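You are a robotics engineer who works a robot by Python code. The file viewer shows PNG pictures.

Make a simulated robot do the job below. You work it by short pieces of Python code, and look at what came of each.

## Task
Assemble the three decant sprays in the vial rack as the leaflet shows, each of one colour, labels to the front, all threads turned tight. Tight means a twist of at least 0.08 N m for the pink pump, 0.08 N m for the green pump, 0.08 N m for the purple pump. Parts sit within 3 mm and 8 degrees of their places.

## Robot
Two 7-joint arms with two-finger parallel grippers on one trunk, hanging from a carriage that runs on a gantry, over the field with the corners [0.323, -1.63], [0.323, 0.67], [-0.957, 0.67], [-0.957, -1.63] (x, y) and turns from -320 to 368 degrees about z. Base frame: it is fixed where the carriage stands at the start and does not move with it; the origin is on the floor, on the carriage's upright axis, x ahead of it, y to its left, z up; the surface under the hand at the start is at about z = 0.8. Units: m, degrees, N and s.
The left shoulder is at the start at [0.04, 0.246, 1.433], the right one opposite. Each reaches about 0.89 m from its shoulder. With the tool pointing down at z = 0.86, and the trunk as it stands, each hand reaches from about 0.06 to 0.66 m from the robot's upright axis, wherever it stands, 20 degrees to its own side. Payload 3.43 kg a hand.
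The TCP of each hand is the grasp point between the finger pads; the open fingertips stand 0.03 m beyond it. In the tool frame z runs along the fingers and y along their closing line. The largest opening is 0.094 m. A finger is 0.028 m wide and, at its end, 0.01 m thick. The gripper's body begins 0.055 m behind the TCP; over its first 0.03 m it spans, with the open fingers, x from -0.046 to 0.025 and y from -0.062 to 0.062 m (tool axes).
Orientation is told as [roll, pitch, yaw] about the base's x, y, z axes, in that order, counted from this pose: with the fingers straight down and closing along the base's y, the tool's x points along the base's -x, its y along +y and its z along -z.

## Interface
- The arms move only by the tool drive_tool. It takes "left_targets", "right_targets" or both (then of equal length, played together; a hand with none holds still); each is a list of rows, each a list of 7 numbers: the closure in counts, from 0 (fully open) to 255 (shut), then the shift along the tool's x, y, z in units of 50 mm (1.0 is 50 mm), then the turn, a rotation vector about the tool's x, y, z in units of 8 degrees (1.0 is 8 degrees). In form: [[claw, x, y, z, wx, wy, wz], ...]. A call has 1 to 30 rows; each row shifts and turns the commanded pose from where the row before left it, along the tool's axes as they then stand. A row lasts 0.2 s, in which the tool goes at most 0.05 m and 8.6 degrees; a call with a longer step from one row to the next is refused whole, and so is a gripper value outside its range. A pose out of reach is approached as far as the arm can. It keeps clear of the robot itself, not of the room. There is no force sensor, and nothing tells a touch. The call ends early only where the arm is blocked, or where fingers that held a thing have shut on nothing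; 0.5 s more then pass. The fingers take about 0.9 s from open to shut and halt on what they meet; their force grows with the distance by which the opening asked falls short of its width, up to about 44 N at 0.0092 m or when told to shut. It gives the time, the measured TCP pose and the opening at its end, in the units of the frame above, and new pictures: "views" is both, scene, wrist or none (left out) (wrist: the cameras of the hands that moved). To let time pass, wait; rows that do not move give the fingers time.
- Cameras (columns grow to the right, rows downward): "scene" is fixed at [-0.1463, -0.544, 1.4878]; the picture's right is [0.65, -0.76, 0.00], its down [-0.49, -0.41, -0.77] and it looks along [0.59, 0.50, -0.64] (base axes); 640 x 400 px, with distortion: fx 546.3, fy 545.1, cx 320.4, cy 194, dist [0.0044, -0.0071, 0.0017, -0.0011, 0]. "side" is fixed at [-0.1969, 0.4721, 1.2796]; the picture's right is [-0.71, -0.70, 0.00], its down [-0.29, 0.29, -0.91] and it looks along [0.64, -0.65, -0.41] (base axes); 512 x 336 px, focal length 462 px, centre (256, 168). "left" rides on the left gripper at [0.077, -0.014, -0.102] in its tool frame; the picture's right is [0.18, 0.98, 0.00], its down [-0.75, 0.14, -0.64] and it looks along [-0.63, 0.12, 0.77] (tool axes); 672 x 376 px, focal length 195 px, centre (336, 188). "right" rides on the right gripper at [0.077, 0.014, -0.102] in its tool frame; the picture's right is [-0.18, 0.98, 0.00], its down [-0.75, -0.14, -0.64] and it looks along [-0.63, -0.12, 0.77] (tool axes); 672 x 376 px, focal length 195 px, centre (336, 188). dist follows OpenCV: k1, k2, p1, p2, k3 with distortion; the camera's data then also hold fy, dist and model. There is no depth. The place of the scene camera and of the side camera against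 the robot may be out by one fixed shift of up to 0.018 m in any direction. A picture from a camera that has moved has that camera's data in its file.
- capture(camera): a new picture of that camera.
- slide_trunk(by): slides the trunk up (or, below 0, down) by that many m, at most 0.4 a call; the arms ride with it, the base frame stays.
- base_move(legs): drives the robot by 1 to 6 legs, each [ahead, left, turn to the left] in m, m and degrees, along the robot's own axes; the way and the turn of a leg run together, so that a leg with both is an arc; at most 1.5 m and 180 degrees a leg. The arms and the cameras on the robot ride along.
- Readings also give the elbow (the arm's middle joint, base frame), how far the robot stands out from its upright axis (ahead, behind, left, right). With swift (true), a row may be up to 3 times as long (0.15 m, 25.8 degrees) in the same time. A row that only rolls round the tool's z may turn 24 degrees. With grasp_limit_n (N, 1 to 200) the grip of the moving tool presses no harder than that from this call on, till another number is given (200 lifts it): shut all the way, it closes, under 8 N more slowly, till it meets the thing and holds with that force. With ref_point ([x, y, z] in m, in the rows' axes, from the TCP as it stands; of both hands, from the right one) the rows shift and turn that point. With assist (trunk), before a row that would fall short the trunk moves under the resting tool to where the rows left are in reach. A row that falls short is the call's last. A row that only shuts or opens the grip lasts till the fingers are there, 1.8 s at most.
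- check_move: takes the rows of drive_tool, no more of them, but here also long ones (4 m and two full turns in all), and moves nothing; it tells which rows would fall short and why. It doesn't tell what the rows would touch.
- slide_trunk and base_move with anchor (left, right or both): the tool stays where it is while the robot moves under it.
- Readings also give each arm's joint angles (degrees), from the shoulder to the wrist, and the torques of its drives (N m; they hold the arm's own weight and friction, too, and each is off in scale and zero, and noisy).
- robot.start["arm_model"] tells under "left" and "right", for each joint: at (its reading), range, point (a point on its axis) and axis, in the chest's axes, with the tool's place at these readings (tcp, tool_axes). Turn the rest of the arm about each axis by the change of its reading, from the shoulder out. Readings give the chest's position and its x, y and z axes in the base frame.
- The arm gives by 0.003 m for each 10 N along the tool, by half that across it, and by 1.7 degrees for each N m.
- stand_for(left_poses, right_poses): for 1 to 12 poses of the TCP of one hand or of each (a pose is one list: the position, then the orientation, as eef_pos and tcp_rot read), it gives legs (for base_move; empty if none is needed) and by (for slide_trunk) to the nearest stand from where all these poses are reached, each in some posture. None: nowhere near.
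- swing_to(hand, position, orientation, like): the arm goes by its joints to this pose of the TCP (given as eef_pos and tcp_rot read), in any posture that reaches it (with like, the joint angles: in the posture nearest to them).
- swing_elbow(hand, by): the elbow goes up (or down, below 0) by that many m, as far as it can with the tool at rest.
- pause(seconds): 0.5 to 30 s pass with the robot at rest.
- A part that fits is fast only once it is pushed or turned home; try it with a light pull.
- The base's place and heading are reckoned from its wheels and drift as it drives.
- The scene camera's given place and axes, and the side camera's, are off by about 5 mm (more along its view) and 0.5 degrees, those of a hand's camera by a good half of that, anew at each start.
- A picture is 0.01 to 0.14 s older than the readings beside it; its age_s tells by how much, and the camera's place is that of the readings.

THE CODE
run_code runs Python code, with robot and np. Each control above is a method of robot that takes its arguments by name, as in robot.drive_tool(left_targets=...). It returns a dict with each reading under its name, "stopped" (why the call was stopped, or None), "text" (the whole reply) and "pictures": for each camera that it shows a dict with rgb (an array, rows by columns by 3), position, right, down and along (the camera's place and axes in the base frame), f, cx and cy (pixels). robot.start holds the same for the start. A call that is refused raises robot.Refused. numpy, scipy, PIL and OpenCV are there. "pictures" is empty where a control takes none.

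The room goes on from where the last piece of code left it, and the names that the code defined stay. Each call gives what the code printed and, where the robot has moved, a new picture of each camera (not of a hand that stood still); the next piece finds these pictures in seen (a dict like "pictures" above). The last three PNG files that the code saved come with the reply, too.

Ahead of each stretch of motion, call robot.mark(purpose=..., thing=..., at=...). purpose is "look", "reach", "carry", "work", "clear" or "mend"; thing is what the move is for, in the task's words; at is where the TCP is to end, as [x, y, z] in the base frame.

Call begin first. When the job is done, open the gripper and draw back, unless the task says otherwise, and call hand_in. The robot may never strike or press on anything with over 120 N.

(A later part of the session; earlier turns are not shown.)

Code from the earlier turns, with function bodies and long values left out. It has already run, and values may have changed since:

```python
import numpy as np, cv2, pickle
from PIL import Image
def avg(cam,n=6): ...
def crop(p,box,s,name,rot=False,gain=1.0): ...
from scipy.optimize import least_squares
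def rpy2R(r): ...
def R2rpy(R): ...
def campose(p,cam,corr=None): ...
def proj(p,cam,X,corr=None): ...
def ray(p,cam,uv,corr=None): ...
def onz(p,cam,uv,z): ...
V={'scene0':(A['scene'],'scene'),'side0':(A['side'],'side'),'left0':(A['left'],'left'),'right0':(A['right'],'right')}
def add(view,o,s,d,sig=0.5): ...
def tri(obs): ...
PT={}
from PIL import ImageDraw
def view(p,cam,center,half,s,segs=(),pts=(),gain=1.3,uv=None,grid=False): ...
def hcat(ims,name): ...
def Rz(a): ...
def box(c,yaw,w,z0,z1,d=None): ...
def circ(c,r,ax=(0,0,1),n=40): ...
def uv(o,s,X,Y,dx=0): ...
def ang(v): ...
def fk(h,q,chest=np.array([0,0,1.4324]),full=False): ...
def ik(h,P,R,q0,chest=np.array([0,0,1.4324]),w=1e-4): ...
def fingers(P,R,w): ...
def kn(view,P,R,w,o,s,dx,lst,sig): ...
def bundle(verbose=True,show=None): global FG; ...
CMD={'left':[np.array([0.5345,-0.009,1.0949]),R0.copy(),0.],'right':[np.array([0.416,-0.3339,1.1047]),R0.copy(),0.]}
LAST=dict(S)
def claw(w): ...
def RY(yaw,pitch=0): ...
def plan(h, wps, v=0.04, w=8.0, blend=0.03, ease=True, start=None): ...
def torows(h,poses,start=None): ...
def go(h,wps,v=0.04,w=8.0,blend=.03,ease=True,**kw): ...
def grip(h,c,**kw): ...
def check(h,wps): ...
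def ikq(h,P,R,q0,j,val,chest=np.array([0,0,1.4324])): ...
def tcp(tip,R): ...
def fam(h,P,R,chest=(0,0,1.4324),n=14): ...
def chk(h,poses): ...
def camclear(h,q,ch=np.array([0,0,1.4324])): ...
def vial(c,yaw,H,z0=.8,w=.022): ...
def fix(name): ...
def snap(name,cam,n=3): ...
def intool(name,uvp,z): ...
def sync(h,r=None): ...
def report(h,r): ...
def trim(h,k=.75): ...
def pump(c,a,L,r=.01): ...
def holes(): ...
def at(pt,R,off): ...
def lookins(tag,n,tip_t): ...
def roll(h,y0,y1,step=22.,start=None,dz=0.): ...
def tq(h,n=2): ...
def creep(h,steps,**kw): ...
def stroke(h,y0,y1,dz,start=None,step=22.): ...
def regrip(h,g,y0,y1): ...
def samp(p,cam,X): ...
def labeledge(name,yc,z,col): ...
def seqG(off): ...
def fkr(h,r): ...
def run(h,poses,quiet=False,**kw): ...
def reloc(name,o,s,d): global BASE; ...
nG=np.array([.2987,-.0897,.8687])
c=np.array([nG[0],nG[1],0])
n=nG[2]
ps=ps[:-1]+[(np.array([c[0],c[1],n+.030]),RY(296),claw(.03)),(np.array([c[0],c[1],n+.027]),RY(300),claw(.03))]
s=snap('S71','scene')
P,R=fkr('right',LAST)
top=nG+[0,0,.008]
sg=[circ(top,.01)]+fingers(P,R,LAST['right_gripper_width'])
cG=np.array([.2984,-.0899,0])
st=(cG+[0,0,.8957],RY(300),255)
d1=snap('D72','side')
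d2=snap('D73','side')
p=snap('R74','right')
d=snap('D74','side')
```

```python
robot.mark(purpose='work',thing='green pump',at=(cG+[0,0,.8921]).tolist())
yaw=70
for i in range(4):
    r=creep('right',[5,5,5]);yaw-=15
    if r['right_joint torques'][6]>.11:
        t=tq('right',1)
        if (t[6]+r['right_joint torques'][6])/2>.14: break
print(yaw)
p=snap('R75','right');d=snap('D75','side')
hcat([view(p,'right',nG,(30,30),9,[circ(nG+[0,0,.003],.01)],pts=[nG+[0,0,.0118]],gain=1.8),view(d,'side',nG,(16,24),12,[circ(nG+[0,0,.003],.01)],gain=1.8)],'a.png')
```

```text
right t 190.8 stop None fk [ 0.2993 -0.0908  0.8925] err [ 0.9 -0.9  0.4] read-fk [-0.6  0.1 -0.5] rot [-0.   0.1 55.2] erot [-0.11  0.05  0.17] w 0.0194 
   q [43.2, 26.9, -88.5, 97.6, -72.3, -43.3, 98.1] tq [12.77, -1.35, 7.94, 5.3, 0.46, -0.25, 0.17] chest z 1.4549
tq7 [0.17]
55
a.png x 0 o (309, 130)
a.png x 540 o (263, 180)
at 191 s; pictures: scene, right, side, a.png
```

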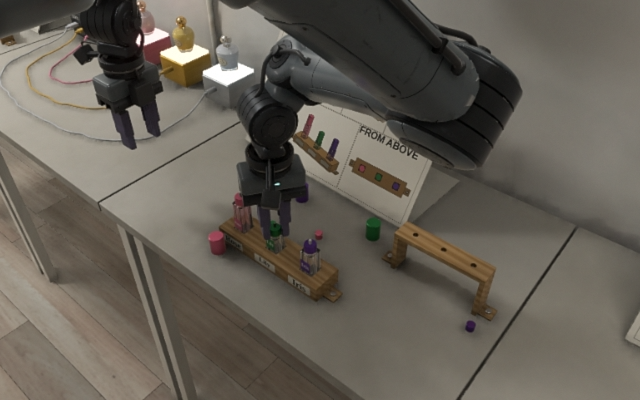

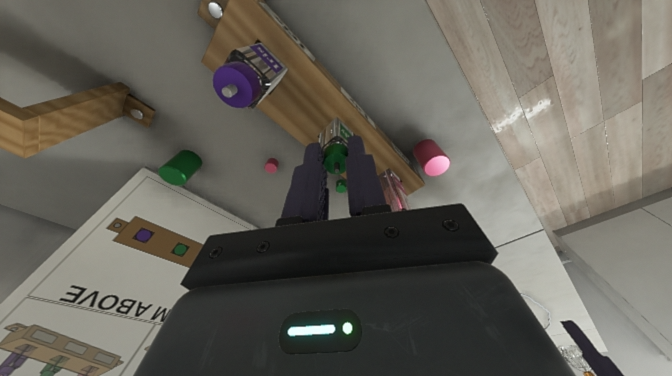

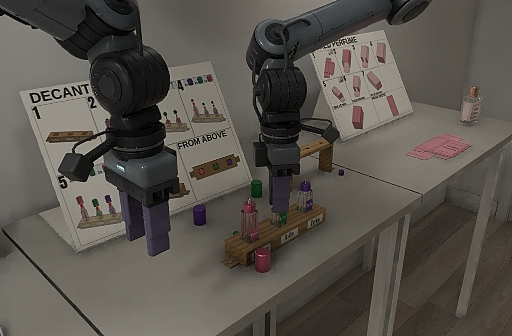

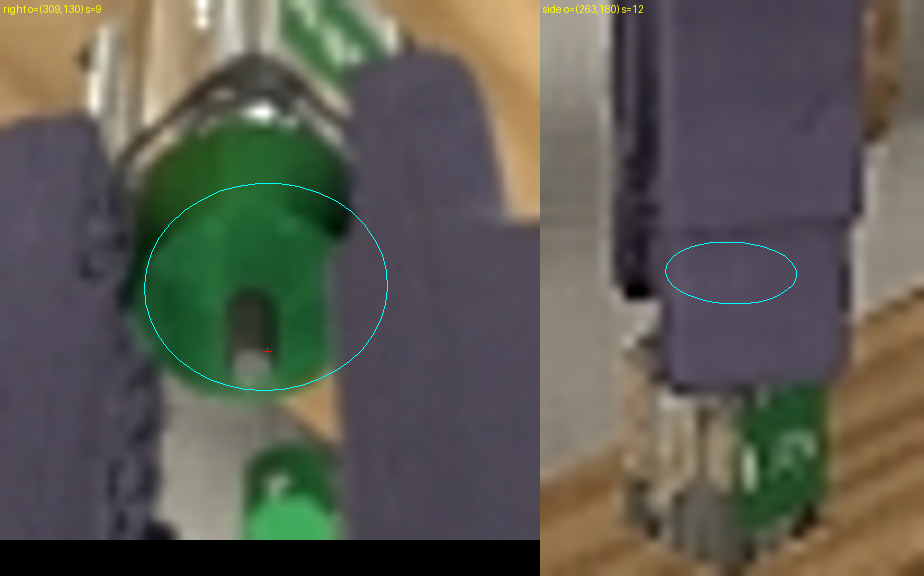

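```python
def best(pt,n=10,cams=('left','right')):
    out=[]
    for k,(p,cam) in V.items():
        if cam not in cams: continue
        t,R=campose(p,cam,None);Y=(pt-t)@R
        if Y[2]<.02: continue
        u=proj(p,cam,pt)[0]
        if not(15<u[0]<657 and 12<u[1]<364): continue
        if u[1]>205 and 150<u[0]<560: continue
        out.append((np.linalg.norm(Y)*(Y[2]/np.linalg.norm(Y))**1.2,k,ang(t-pt),np.degrees(np.arcsin((t-pt)[2]/np.linalg.norm(t-pt)))))
    return sorted(out)[:n]
def sheet(pt,name,n=14,rad=.014,gain=1.7):
    b=best(pt,n);W=230;o=Image.new('RGB',(W*7,W*((len(b)+6)//7)))
    for i,(dd,k,az,el) in enumerate(b):
        p,cam=V[k];h=int(np.ceil(195*rad/dd));im=view(p,cam,pt,h,8,gain=gain).resize((W,W),Image.BICUBIC)
        ImageDraw.Draw(im).text((3,W-14),f'{k} az{az:.0f} el{el:.0f} h{h}',fill=(255,255,0));o.paste(im,(W*(i%7),W*(i//7)))
    o.save(name)
for k,f in zip(['butP','butG','butU'],'abc'): sheet(PT[k]-[0,0,.005],f+'.png',21)
```

```text
at 191 s; pictures: a.png, b.png, c.png
```

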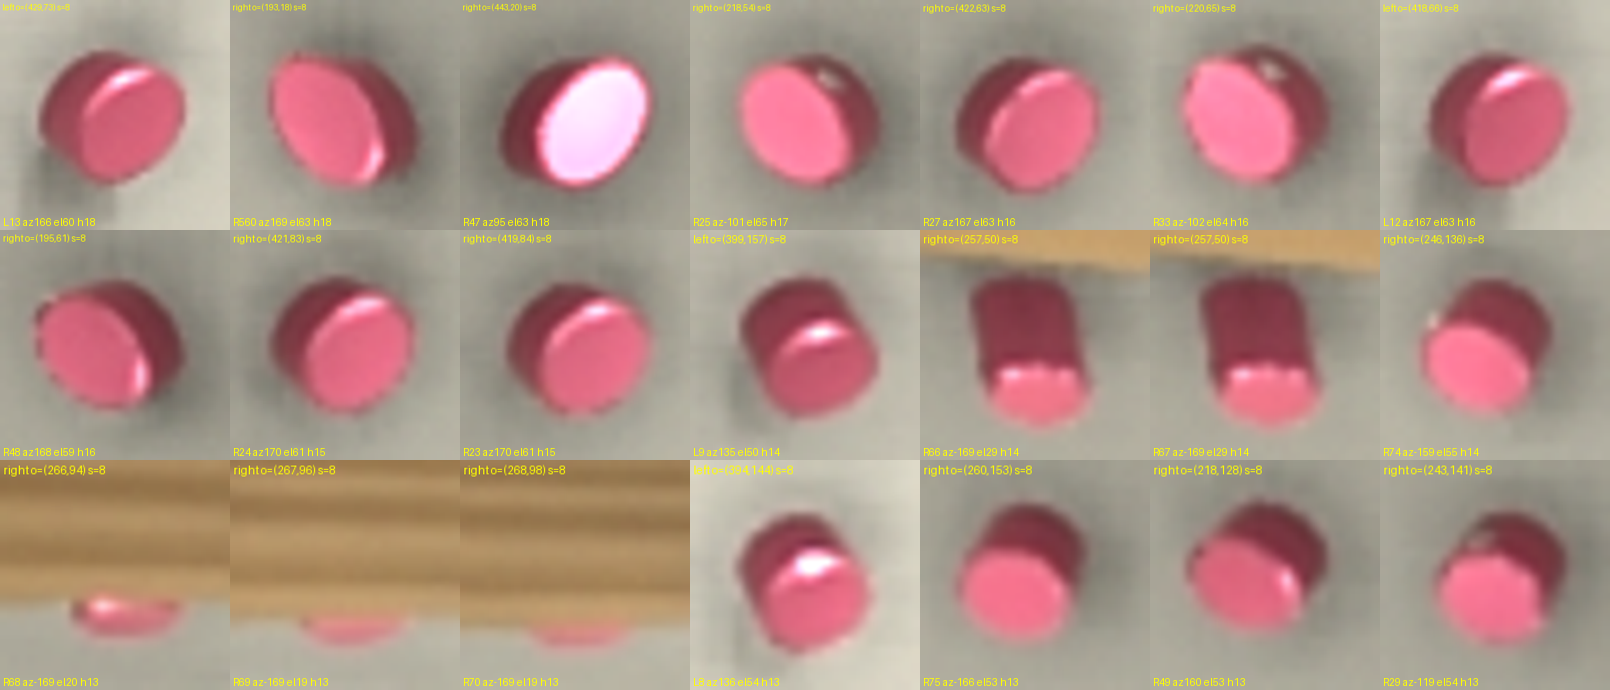

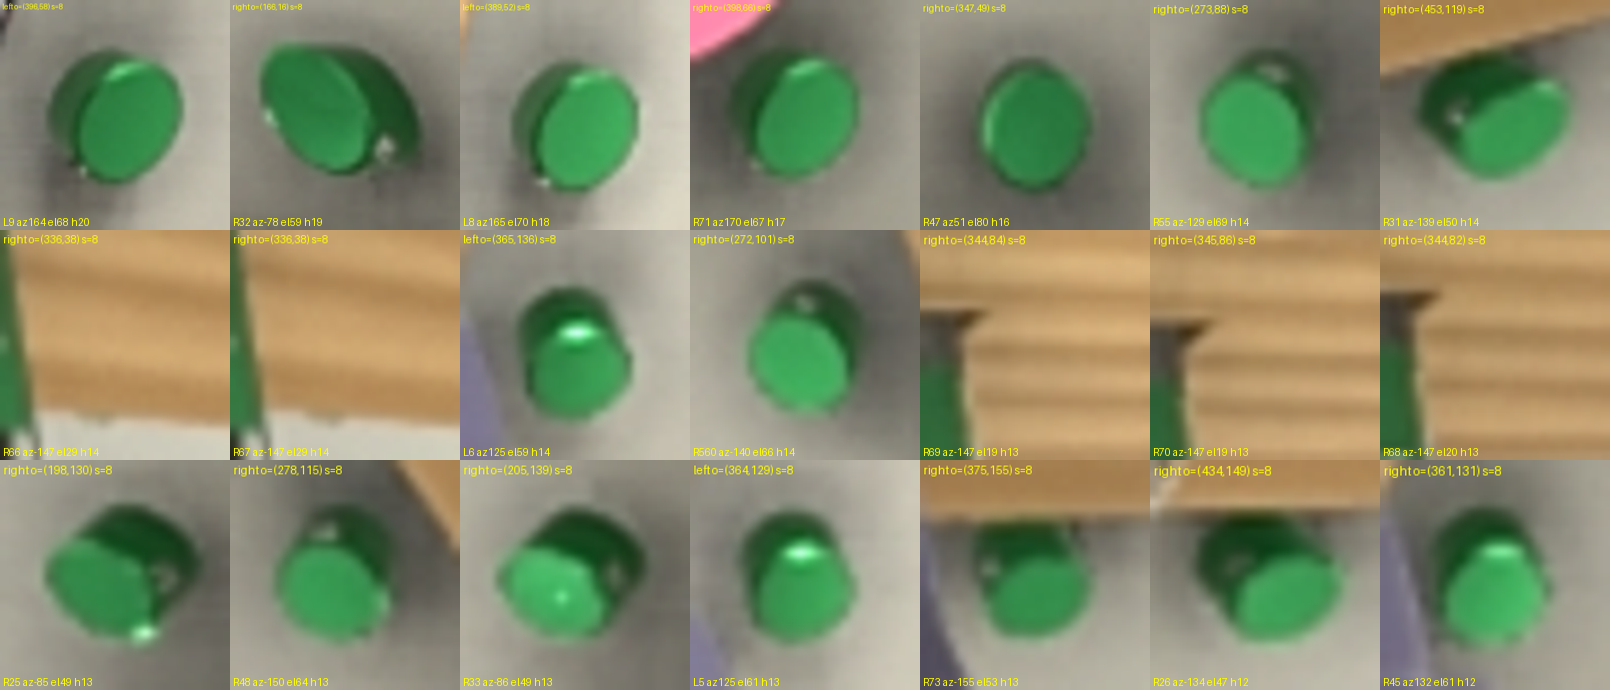

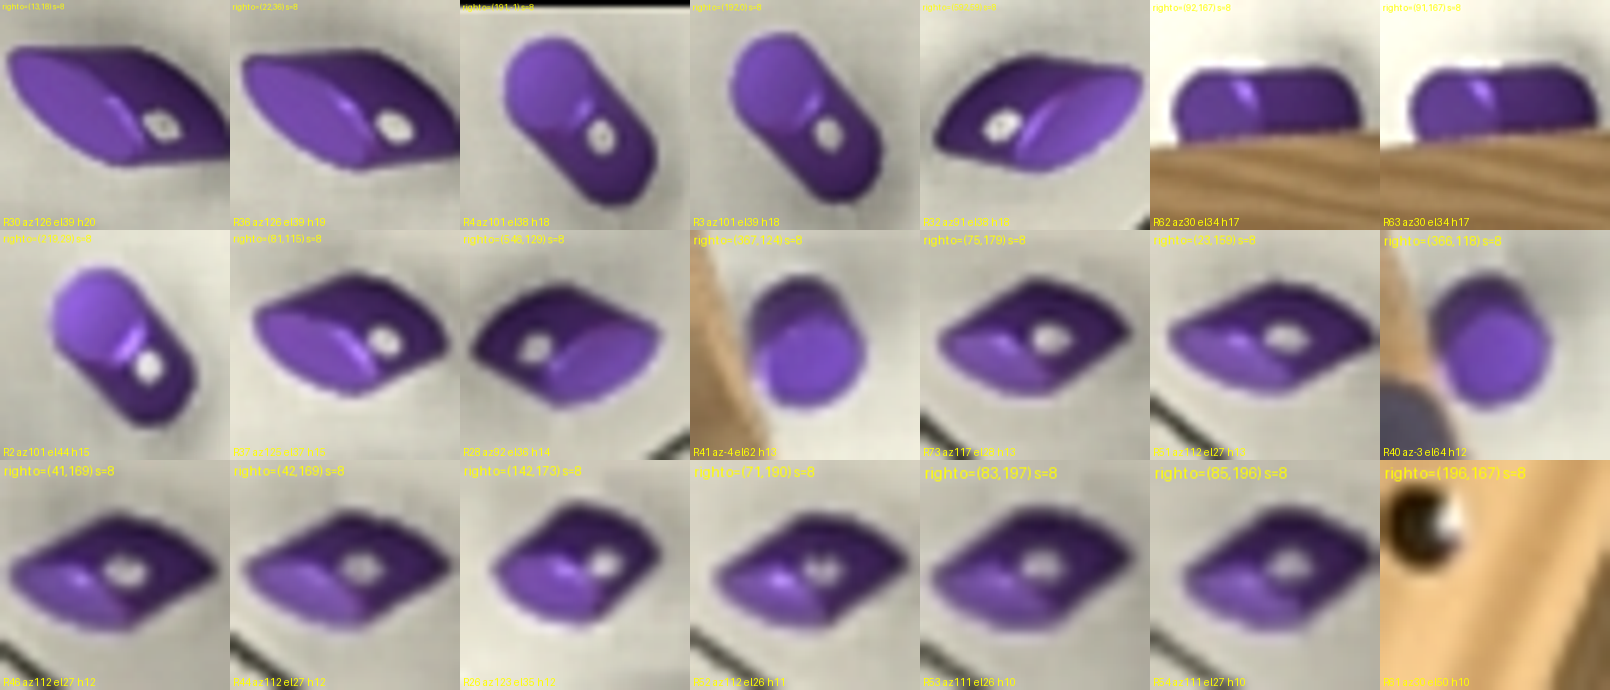

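```python
import cv2
from scipy import ndimage as ndi
TH=np.radians(np.arange(0,360,15));DIRS=np.stack([np.cos(TH),np.sin(TH)],1)
def cmask(rgb,col):
    r,g,b=[rgb[...,i] for i in range(3)];m=(r+g+b)/3+8
    return {'P':(r-g)/m,'G':(g-r)/m,'U':(b-g)/m}[col]
def support(name,pt,col,half,thr=.3,s=8):
    p,cam=V[name];c=proj(p,cam,pt)[0];x0,y0=max(0,int(round(c[0]-half))),max(0,int(round(c[1]-half)))
    im=cv2.resize(p['rgb'][y0:y0+2*half,x0:x0+2*half].astype(np.float32),None,fx=s,fy=s,interpolation=cv2.INTER_CUBIC)
    m=cmask(im,col)>thr;l,k=ndi.label(m);m=l==(np.argmax(ndi.sum(m,l,range(1,k+1)))+1)
    yy,xx=np.nonzero(m);Q=np.stack([(xx+.5)/s+x0,(yy+.5)/s+y0],1)
    return (Q@DIRS.T).max(0)
def cylsup(name,top,r,h):
    p,cam=V[name];X=np.array(circ(top,r)+circ(np.array(top)-[0,0,h],r));return (proj(p,cam,X)@DIRS.T).max(0)
def fitcyl(names,top,col,r0,h0,half=22):
    S=[support(k,top-[0,0,h0/2],col,half) for k in names];n=len(names)
    def f(x):
        return np.concatenate([cylsup(k,x[:3]+x[5+3*i:8+3*i],x[3],x[4])-S[i] for i,k in enumerate(names)]+[x[5:]/.0005*.5])
    s=least_squares(f,np.r_[top,r0,h0,np.zeros(3*n)],x_scale=.001,loss='soft_l1',f_scale=.5)
    print('top',s.x[:3],'r,h',s.x[3:5],'rms',np.sqrt((s.fun**2).mean()).round(2))
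    return s.x[:5],dict(zip(names,s.x[5:].reshape(-1,3)))
NZ={'butP':{'R25':((218,54),17,829-690,78),'R33':((220,65),16,1271-1150,69),'R74':((246,136),14,1433-1380,320-230),'R29':((243,141),13,1480-1380,540-460)},
'butG':{'R32':((166,16),19,385-230,147),'R55':((273,88),14,1273-1150,71),'R31':((453,119),14,1457-1380,115),'R560':((272,101),14,806-690,303-230),'R25':((198,130),13,166,577-460),'R48':((278,115),13,325-230,533-460),'R73':((375,155),13,990-920,567-460)},
'butU':{'R30':((13,18),20,161,126),'R36':((22,36),19,394-230,128),'R3':((192,0),18,828-690,134),'R37':((81,115),15,384-230,342-230),'R28':((546,129),14,536-460,349-230),'R73':((75,179),13,1050-920,339-230)}}
NAZ={};BT={}
for b,dd in NZ.items():
    names=list(dd)+{'butP':['R66','R75','R71','R560','R47'],'butG':['R71','R47'],'butU':['R2','R32']}[b]
    x,dv=fitcyl(names,PT[b],b[-1],.006,.0105);BT[b]=x
    print({k:(v*1000).round(1).tolist() for k,v in dv.items()})
    az=[]
    for k,(o,h,X,Y) in dd.items():
        u=np.array(o)+np.array([X,Y])*2*h/230
        f=lambda a:proj(*V[k],x[:3]+dv[k]+[x[3]*np.cos(np.radians(a[0])),x[3]*np.sin(np.radians(a[0])),-a[1]/1000])[0]-u
        a=least_squares(f,[{'P':-90,'G':-120,'U':110}[b[-1]],3.]).x;az.append(a)
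    print(b,np.round(az,1).tolist());NAZ[b]=np.median(np.array(az)[:,0])
print(NAZ)
```

```text
top [ 0.3839 -0.1107  0.8114] r,h [0.0068 0.0112] rms 0.26
{'R25': [-0.2, -0.2, -0.1], 'R33': [0.9, 0.2, 0.2], 'R74': [0.2, -0.1, 0.1], 'R29': [-0.3, 0.1, -0.1], 'R66': [0.1, -0.3, 0.0], 'R75': [0.7, -0.7, 0.2], 'R71': [-0.8, 0.0, -0.5], 'R560': [0.1, 0.9, 0.0], 'R47': [-0.3, 0.2, 0.1]}
butP [[-72.9, 4.6], [-72.9, 4.6], [-72.3, 4.1], [-74.2, 4.1]]
top [ 0.3502 -0.0308  0.8107] r,h [0.0065 0.0099] rms 0.36
{'R32': [0.6, 0.1, 0.3], 'R55': [0.4, 1.0, 0.1], 'R31': [0.1, -0.2, -0.0], 'R560': [-0.1, 1.0, 0.1], 'R25': [-0.5, -0.7, -0.4], 'R48': [0.7, 0.3, 0.3], 'R73': [0.1, -0.6, -0.3], 'R71': [-1.0, -0.4, -0.2], 'R47': [-1.1, 0.1, 0.1]}
butG [[-117.4, 2.9], [-111.7, 5.4], [-115.2, 2.8], [-113.5, 4.6], [-116.2, 3.1], [-116.8, 2.9], [-114.5, 3.7]]
top [ 0.3793 -0.4071  0.8108] r,h [0.0061 0.0113] rms 0.27
{'R30': [-0.1, 0.3, 0.0], 'R36': [0.1, 0.5, -0.1], 'R3': [0.1, -0.0, 0.2], 'R37': [-0.2, 0.0, -0.4], 'R28': [-0.2, -0.1, -0.1], 'R73': [-0.3, -0.4, -0.1], 'R2': [0.3, 0.1, -0.0], 'R32': [0.5, -0.3, 0.8]}
butU [[104.8, 3.4], [103.6, 3.5], [108.4, 3.5], [105.5, 3.6], [108.7, 3.8], [109.2, 3.4]]
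{'butP': np.float64(-72.92509272220356), 'butG': np.float64(-115.18189723646721), 'butU': np.float64(106.92768655655522)}
at 191 s; pictures: none, as the robot has not moved
```

```python
bP=BT['butP'][:3].copy();yP=147.
p0=CMD['right'][0].copy()
ps=[(p0,CMD['right'][1],claw(.028))]
tgt=tcp([bP[0],bP[1],.820],RY(yP))
ps+=plan('right',[(p0+[0,0,.032],RY(65),None),(tcp([bP[0],bP[1],.885],RY(125)),RY(125),claw(.026)),(tgt,RY(yP),None)],v=.025,blend=.02,start=ps[-1])
chk('right',ps)
print([(np.round(p,3).tolist()) for p,R,c in ps])
robot.mark(purpose='clear',thing='green pump',at=p0.tolist())
run('right',ps[:1],quiet=True)
robot.mark(purpose='reach',thing='pink button',at=tgt.tolist())
run('right',ps[1:])
p=snap('R76','right');s=snap('S76','scene');d=snap('D76','side')
P,R=fkr('right',LAST)
sg=[circ(bP,.0063),circ(bP-[0,0,.011],.0063)]+fingers(P,R,LAST['right_gripper_width'])
hcat([view(p,'right',bP,(36,36),8,sg,gain=1.6),view(s,'scene',bP,(20,26),11,sg,gain=1.6),view(d,'side',bP,(20,26),11,sg,gain=1.6)],'a.png')
```

```text
14 every row is in reach
[[0.298, -0.09, 0.892], [0.298, -0.09, 0.904], [0.304, -0.091, 0.921], [0.312, -0.093, 0.922], [0.323, -0.096, 0.922], [0.334, -0.098, 0.92], [0.345, -0.101, 0.919], [0.356, -0.104, 0.918], [0.367, -0.106, 0.917], [0.375, -0.109, 0.914], [0.383, -0.11, 0.904], [0.384, -0.111, 0.882], [0.384, -0.111, 0.859], [0.384, -0.111, 0.85]]
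right t 195.4 stop None fk [ 0.3855 -0.1113  0.8497] err [ 1.6 -0.6 -0.3] read-fk [-2.   0.4  0.3] rot [  0.2  -0.1 146.9] erot [-0.08  0.18 -0.12] w 0.0254 
   q [60.9, 20.1, -112.9, 80.1, -52.8, -21.3, 1.8] tq [15.75, -0.41, 7.64, 3.12, 0.05, 0.05, 0.05] chest z 1.4546
a.png x 0 o (301, 116)
a.png x 576 o (299, 207)
a.png x 1016 o (234, 185)
at 195 s; pictures: scene, right, side, a.png
```

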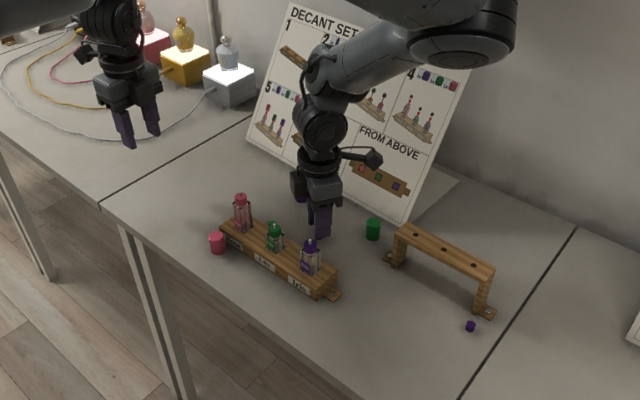

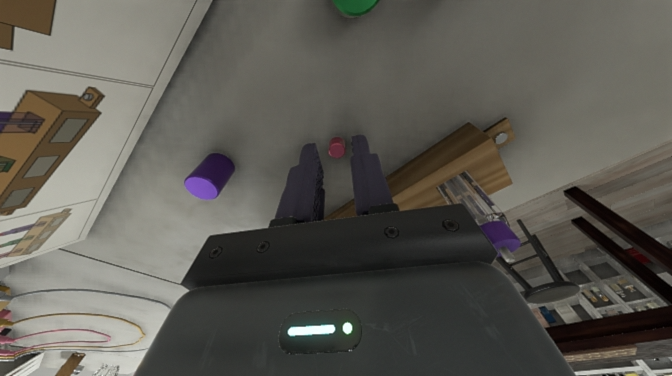

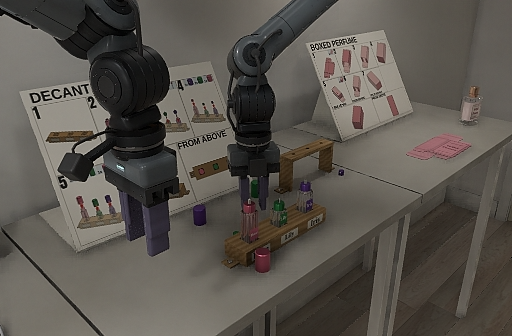

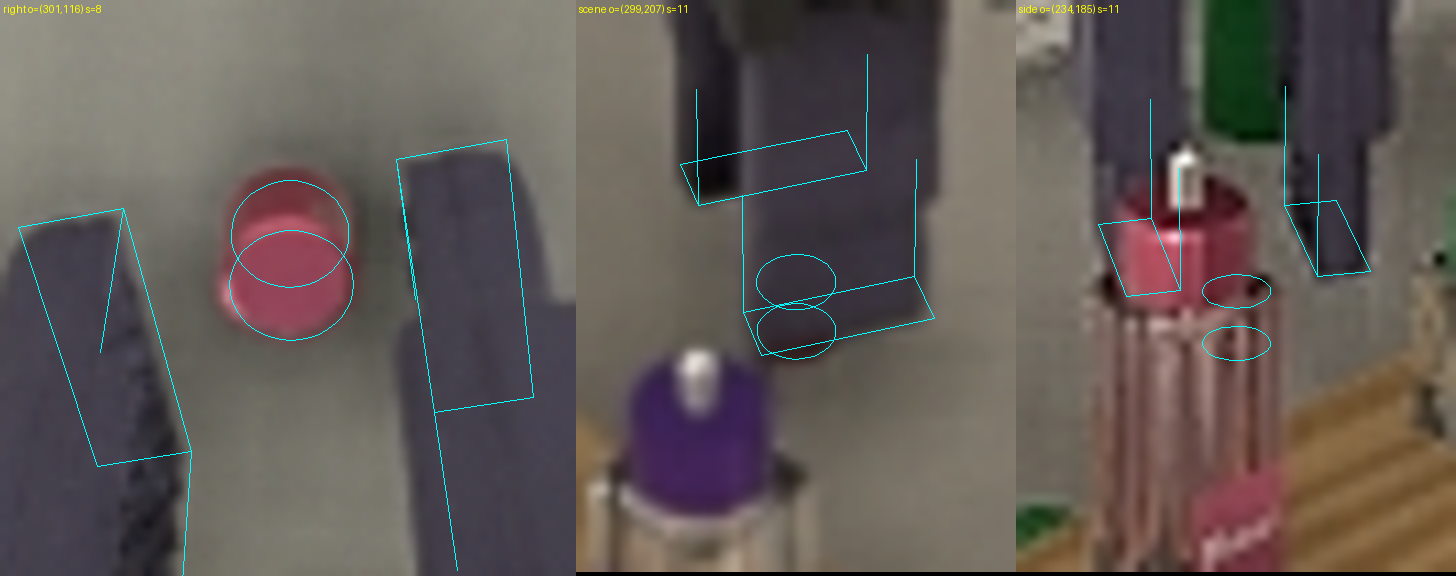

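```python
def fitxy(name,top,col,r,h,half=18,thr=.3,mask=None,fitr=True):
    top=np.array(top,float);S=support(name,top-[0,0,h/2],col,half,thr);m=np.ones(24,bool) if mask is None else mask
    f=lambda x:(cylsup(name,top+[x[0],x[1],0],r,h)+x[2]*1000*fitr-S)[m]
    s=least_squares(f,[0,0,0],x_scale=.001,loss='soft_l1',f_scale=.3);o=top+[s.x[0],s.x[1],0]
    print(name,'fit',o,'grow px',round(s.x[2]*1000,2),'rms',np.sqrt((s.fun**2).mean()).round(2));return o
b=fitxy('R76',[bP[0],bP[1],.811],'P',.0063,.011)
P,R=fkr('right',LAST);print('in tool',R.T@(b-P))
ST={'P':np.array([.2986,-.0152,.9055]),'G':np.array([.2986,-.0899,.8805]),'U':PT['sU'].copy()}
ims=[]
for k in 'PGU':
    t=ST[k];ims+=[view(s,'scene',t-[0,0,.008],(10,14),24,[circ(t,.002),circ(t-[0,0,.0088],.01)],gain=1.6)]
hcat(ims,'a.png');ims=[]
for k in 'PGU':
    t=ST[k];ims+=[view(d,'side',t-[0,0,.008],(10,14),24,[circ(t,.002),circ(t-[0,0,.0088],.01)],gain=1.6)]
hcat(ims,'b.png')
```

```text
R76 fit [ 0.3844 -0.1107  0.811 ] grow px 0.72 rms 0.31
in tool [-0.0012 -0.      0.0387]
a.png x 0 o (231, 183)
a.png x 480 o (265, 214)
a.png x 960 o (300, 230)
b.png x 0 o (240, 190)
b.png x 480 o (269, 188)
b.png x 960 o (296, 169)
at 195 s; pictures: a.png, b.png
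```

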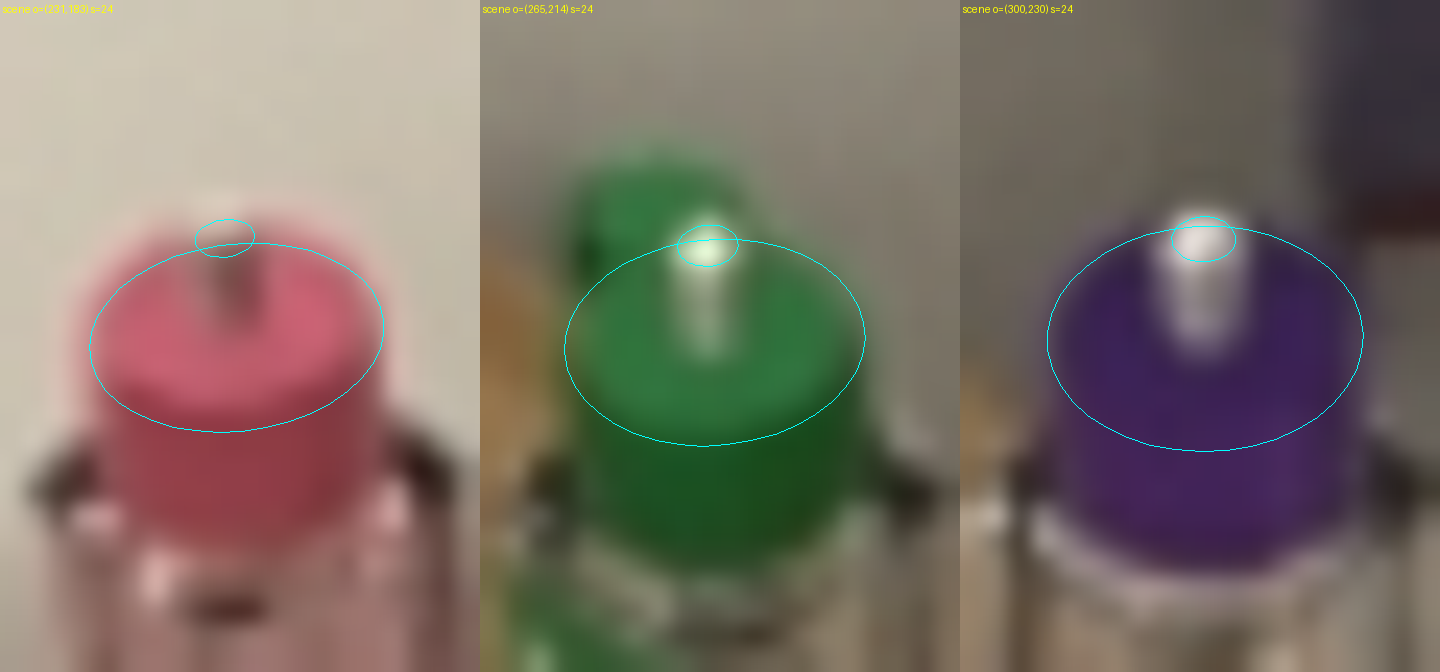

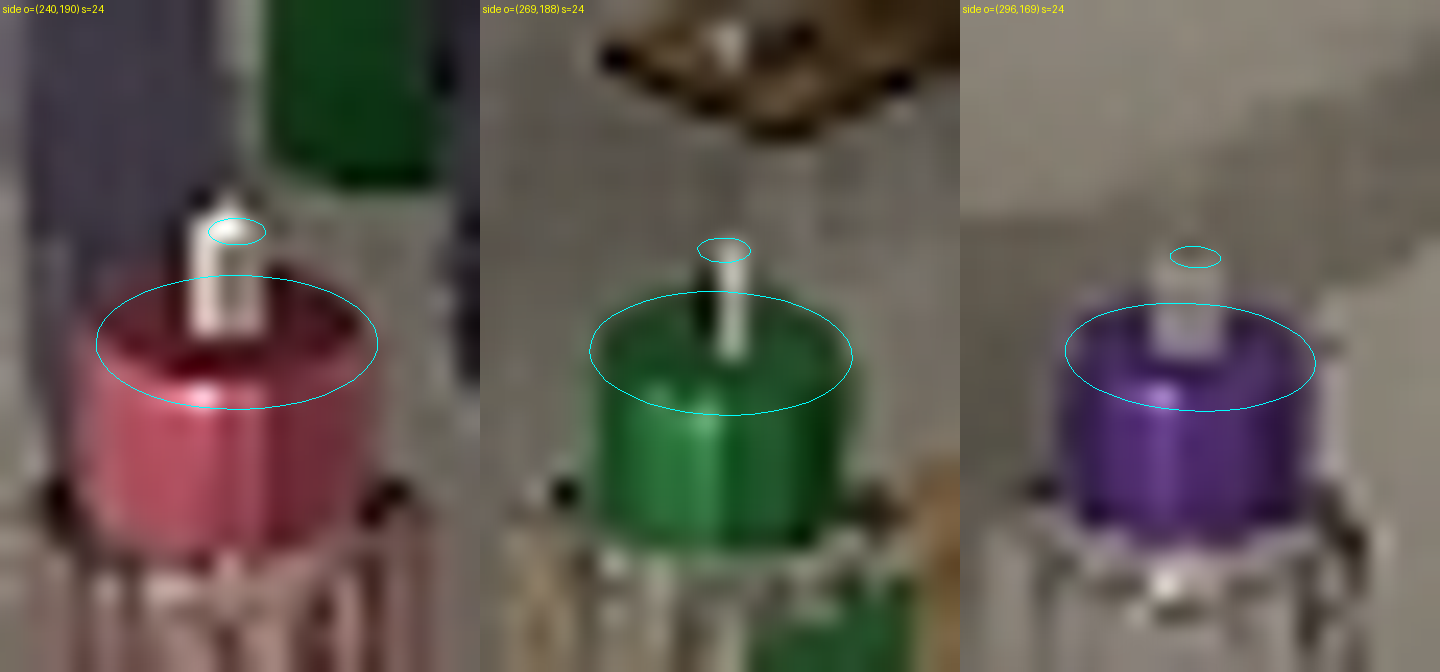

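```python
ST['P']=tri([('S76',uv((231,183),24,220,225)),('D76',uv((240,190),24,228,226))])
ST['G']=tri([('S76',uv((265,214),24,706,248,480)),('D76',uv((269,188),24,721,250,480))])
ST['U']=tri([('S76',uv((300,230),24,1200,241,960)),('D76',uv((296,169),24,1190,260,960))])
print(ST)
g=np.array([.3838,-.1105,.8340])
robot.mark(purpose='reach',thing='pink button',at=g.tolist())
ps=plan('right',[(g,None,claw(.022))],v=.008)
run('right',ps+[(g,RY(yP),255)],grasp_limit_n=20)
p=snap('R77','right')
b=fitxy('R77',[bP[0],bP[1],.811],'P',.0063,.011,mask=np.abs(DIRS@[.17,.98])>.6)
P,R=fkr('right',LAST);print('in tool',R.T@(b-P))
sg=[circ(b,.0063),circ(b-[0,0,.011],.0063)]+fingers(P,R,LAST['right_gripper_width'])
hcat([view(p,'right',bP,(26,26),12,sg,gain=1.8),view(p,'right',bP,(26,26),12,gain=1.8)],'a.png')
```

```text
{'P': array([ 0.2988, -0.0145,  0.9061]), 'G': array([ 0.2986, -0.0898,  0.8804]), 'U': array([ 0.2986, -0.1647,  0.8931])}
right t 197.6 stop None fk [ 0.3843 -0.111   0.834 ] err [ 0.5 -0.5  0. ] read-fk [ 0.2  0.7 -1. ] rot [  0.2  -0.1 146.8] erot [-0.07  0.19 -0.18] w 0.0129 
   q [59.3, 19.0, -113.4, 77.1, -51.0, -21.0, 0.2] tq [15.37, -1.21, 6.85, 3.03, 0.02, 0.15, 0.01] chest z 1.4546
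R77 fit [ 0.3846 -0.1104  0.811 ] grow px 0.88 rms 0.8
in tool [ 0.0001 -0.0007  0.023 ]
a.png x 0 o (311, 135)
a.png x 624 o (311, 135)
at 198 s; pictures: scene, right, side, a.png
```

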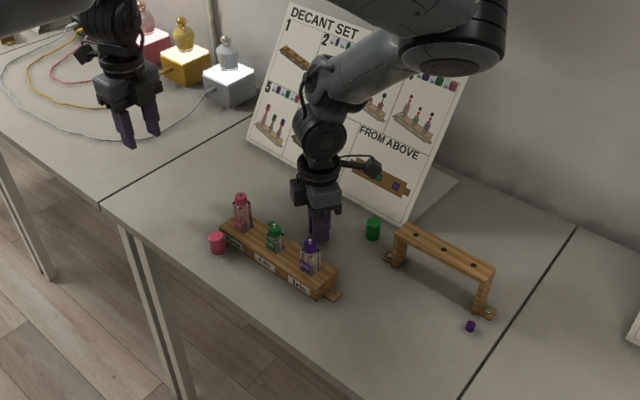

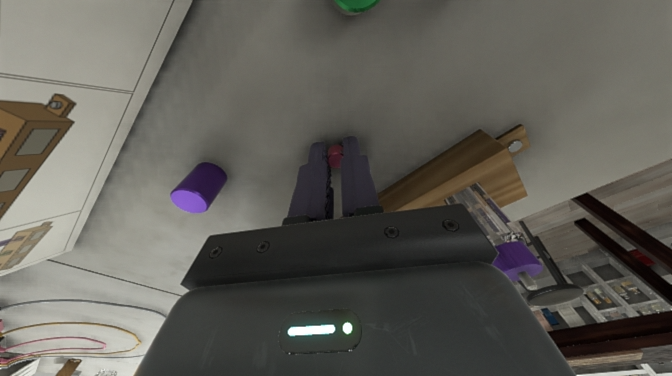

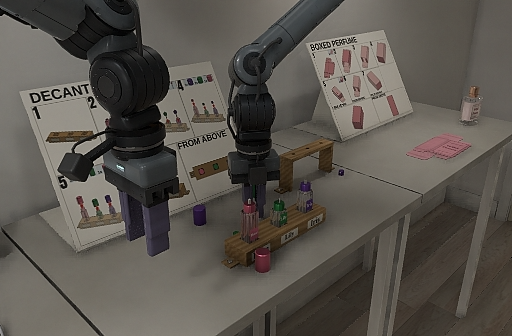

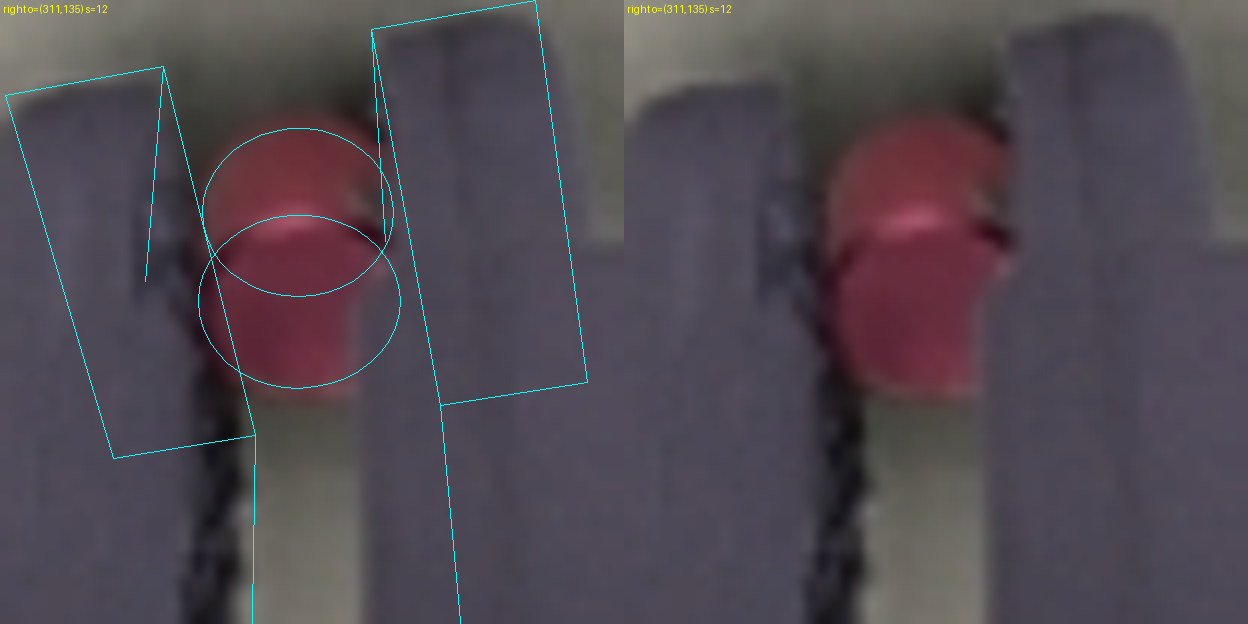

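```python
yf=yP-107
tgt=ST['P']+[0,0,.034+.016]
robot.mark(purpose='carry',thing='pink button',at=tgt.tolist())
p0=CMD['right'][0].copy()
ps=plan('right',[(p0+[0,0,.04],RY(yP-10),None),([.345,-.065,.965],RY(95),None),(tgt+[0,0,.008],RY(yf+8),None),(tgt,RY(yf),None)],v=.03,blend=.015)
chk('right',ps);run('right',ps)
def lookb(tag,h,k,zb=.034,r=.0066,hb=.011,xo=0.):
    p=snap(h[0].upper()+tag,h);s=snap('S'+tag,'scene');d=snap('D'+tag,'side')
    P,R=fkr(h,LAST);t=ST[k];b=P+R@[xo,0,zb];print('bottom',b,'stem',t,'diff mm',((b-t)*1000).round(1))
    sg=[circ(t,.0024),circ(t-[0,0,.008],.01),circ(t-[0,0,.021],.01),circ(b,r),circ(b-R[:,2]*hb,r)]
    fg=fingers(P,R,LAST[h+'_gripper_width'])
    hcat([view(p,h,t,(22,30),12,sg,gain=1.7),view(s,'scene',t+[0,0,.003],(14,20),18,sg+fg,gain=1.7),view(d,'side',t+[0,0,.003],(14,20),18,sg+fg,gain=1.7)],'a.png')
    hcat([view(p,h,t,(22,30),12,gain=1.7),view(s,'scene',t+[0,0,.003],(14,20),18,gain=1.7),view(d,'side',t+[0,0,.003],(14,20),18,gain=1.7)],'b.png')
lookb('78','right','P')
```

```text
15 every row is in reach
right t 201.1 stop None fk [ 0.2992 -0.0141  0.9568] err [0.4 0.4 0.7] read-fk [ 0.1 -0.  -0.1] rot [-0.  -0.  39.9] erot [-0.01 -0.01 -0.12] w 0.0124 
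   q [65.5, 11.6, -107.4, 101.4, -72.6, -27.9, 139.5] tq [14.1, -2.06, 8.09, 4.05, 0.02, 0.13, -0.01] chest z 1.4531
bottom [ 0.2992 -0.0141  0.9228] stem [ 0.2988 -0.0145  0.9061] diff mm [ 0.4  0.4 16.7]
a.png x 0 o (314, 112)
a.png x 528 o (226, 171)
a.png x 1032 o (235, 178)
b.png x 0 o (314, 112)
b.png x 528 o (226, 171)
b.png x 1032 o (235, 178)
at 201 s; pictures: scene, right, side, a.png, b.png
```

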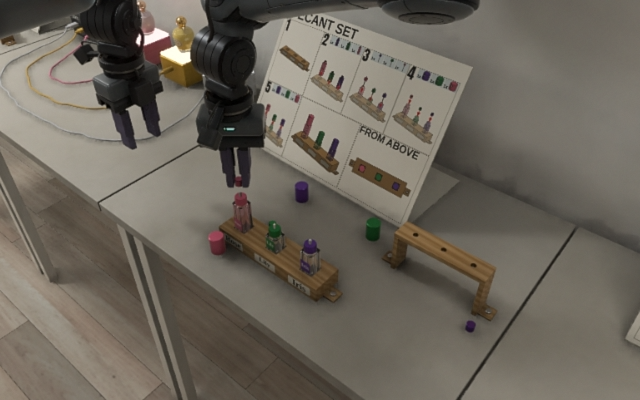

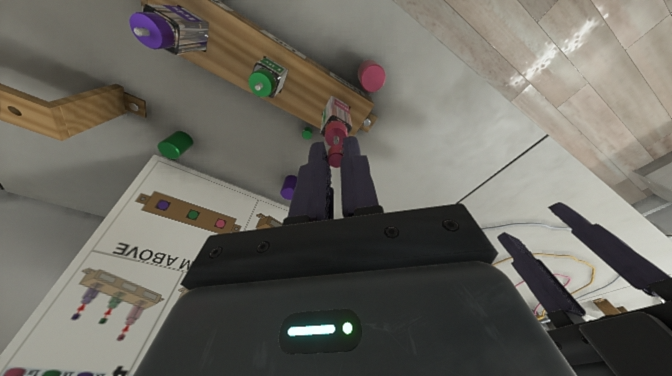

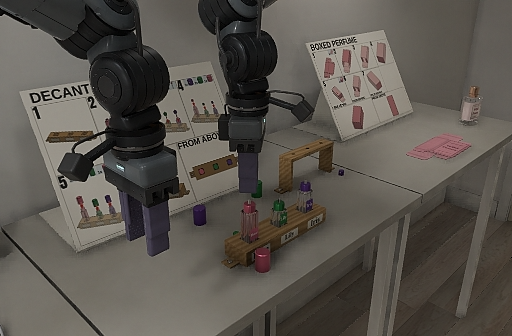

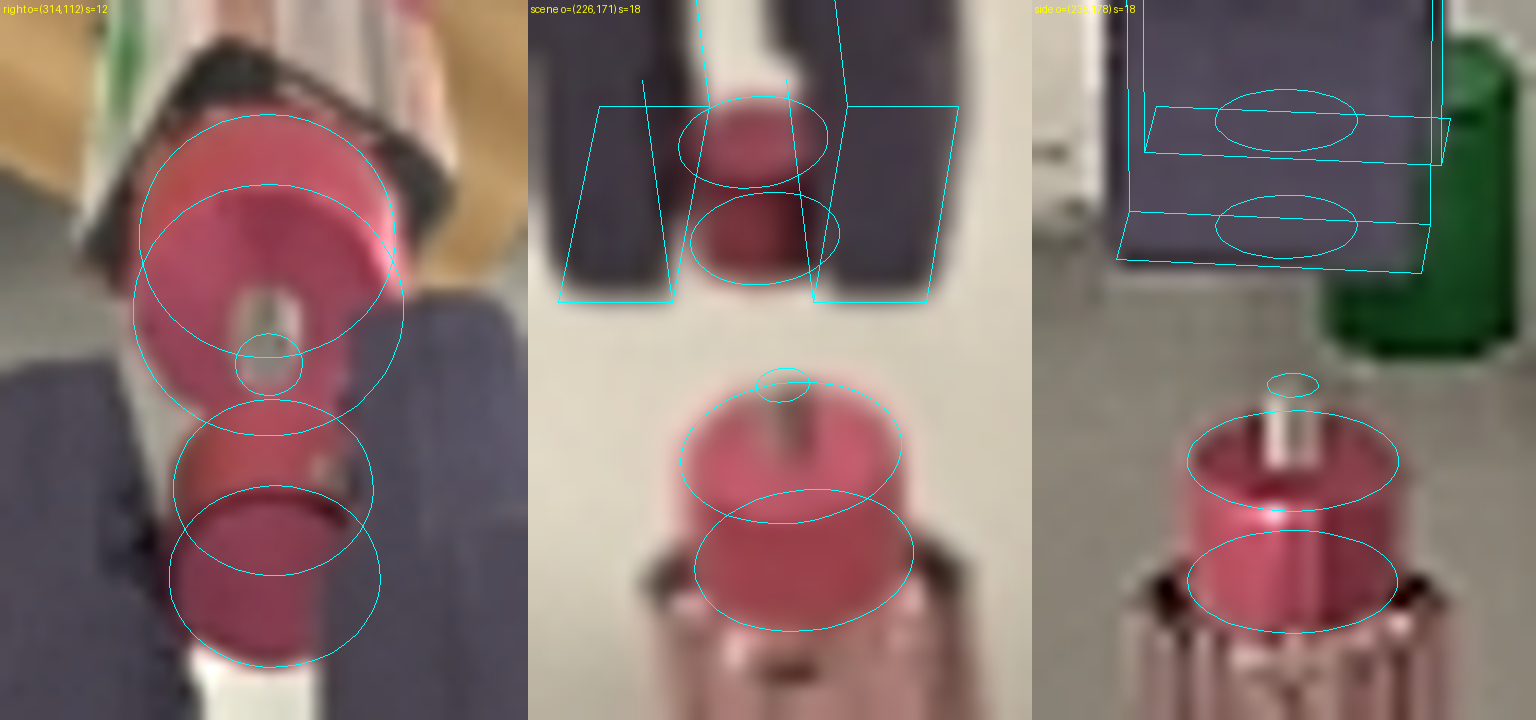

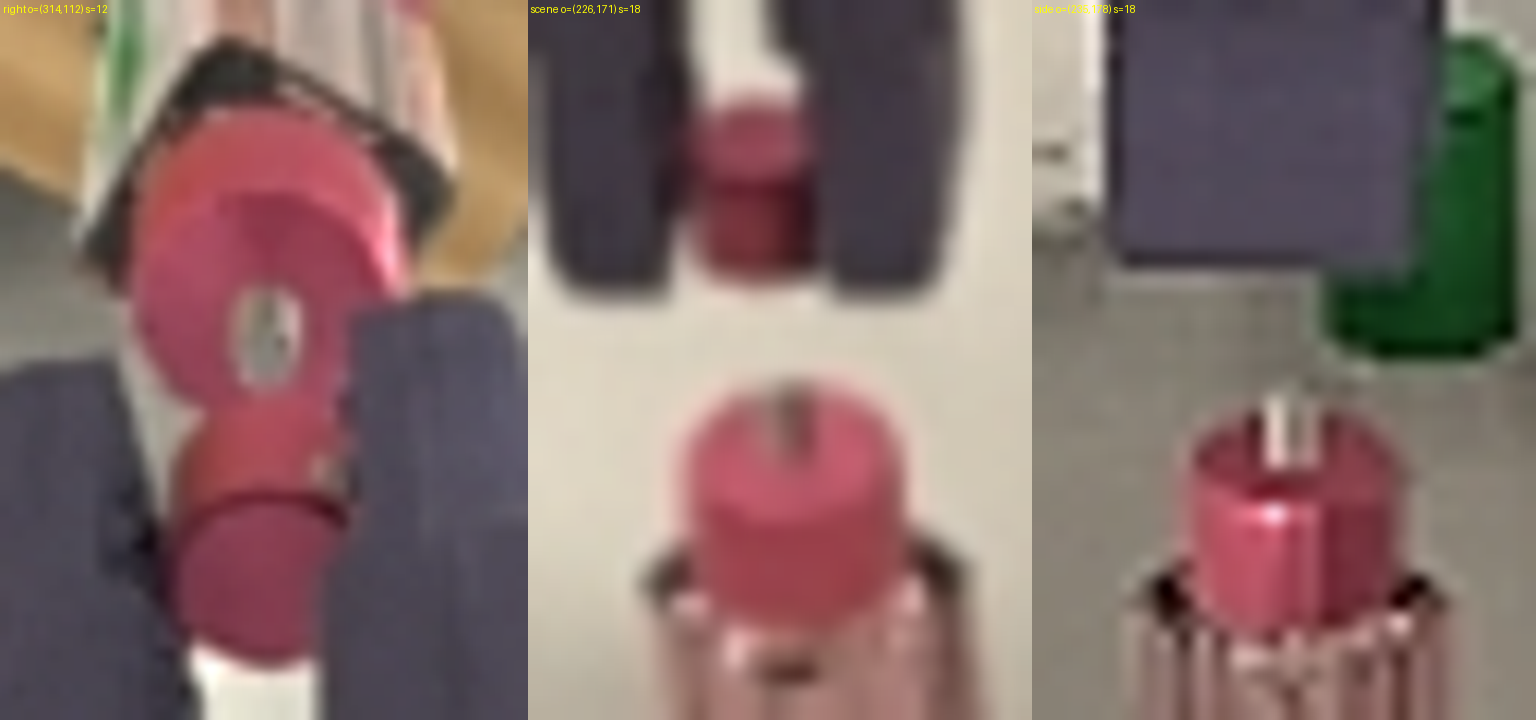

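```python
p0=CMD['right'][0].copy();pe=p0+[-.0006,-.0005,-.0145]
robot.mark(purpose='carry',thing='pink button',at=pe.tolist())
go('right',[(pe,None,None)],v=.007)
lookb('79','right','P')
```

```text
right t 202.2 stop None fk [ 0.2982 -0.015   0.9418] err [-0.1  0.   0.2] read-fk [ 0.1  0.1 -0. ] rot [-0.   0.  39.9] erot [-0.04  0.02 -0.12] w 0.0124 
   q [64.1, 11.5, -108.3, 99.4, -70.7, -28.8, 137.4] tq [13.9, -2.26, 8.1, 4.53, 0.08, 0.1, 0.03] chest z 1.4531
bottom [ 0.2982 -0.015   0.9078] stem [ 0.2988 -0.0145  0.9061] diff mm [-0.7 -0.5  1.7]
a.png x 0 o (315, 123)
a.png x 528 o (226, 171)
a.png x 1032 o (235, 178)
b.png x 0 o (315, 123)
b.png x 528 o (226, 171)
b.png x 1032 o (235, 178)
at 202 s; pictures: scene, right, side, a.png, b.png
```

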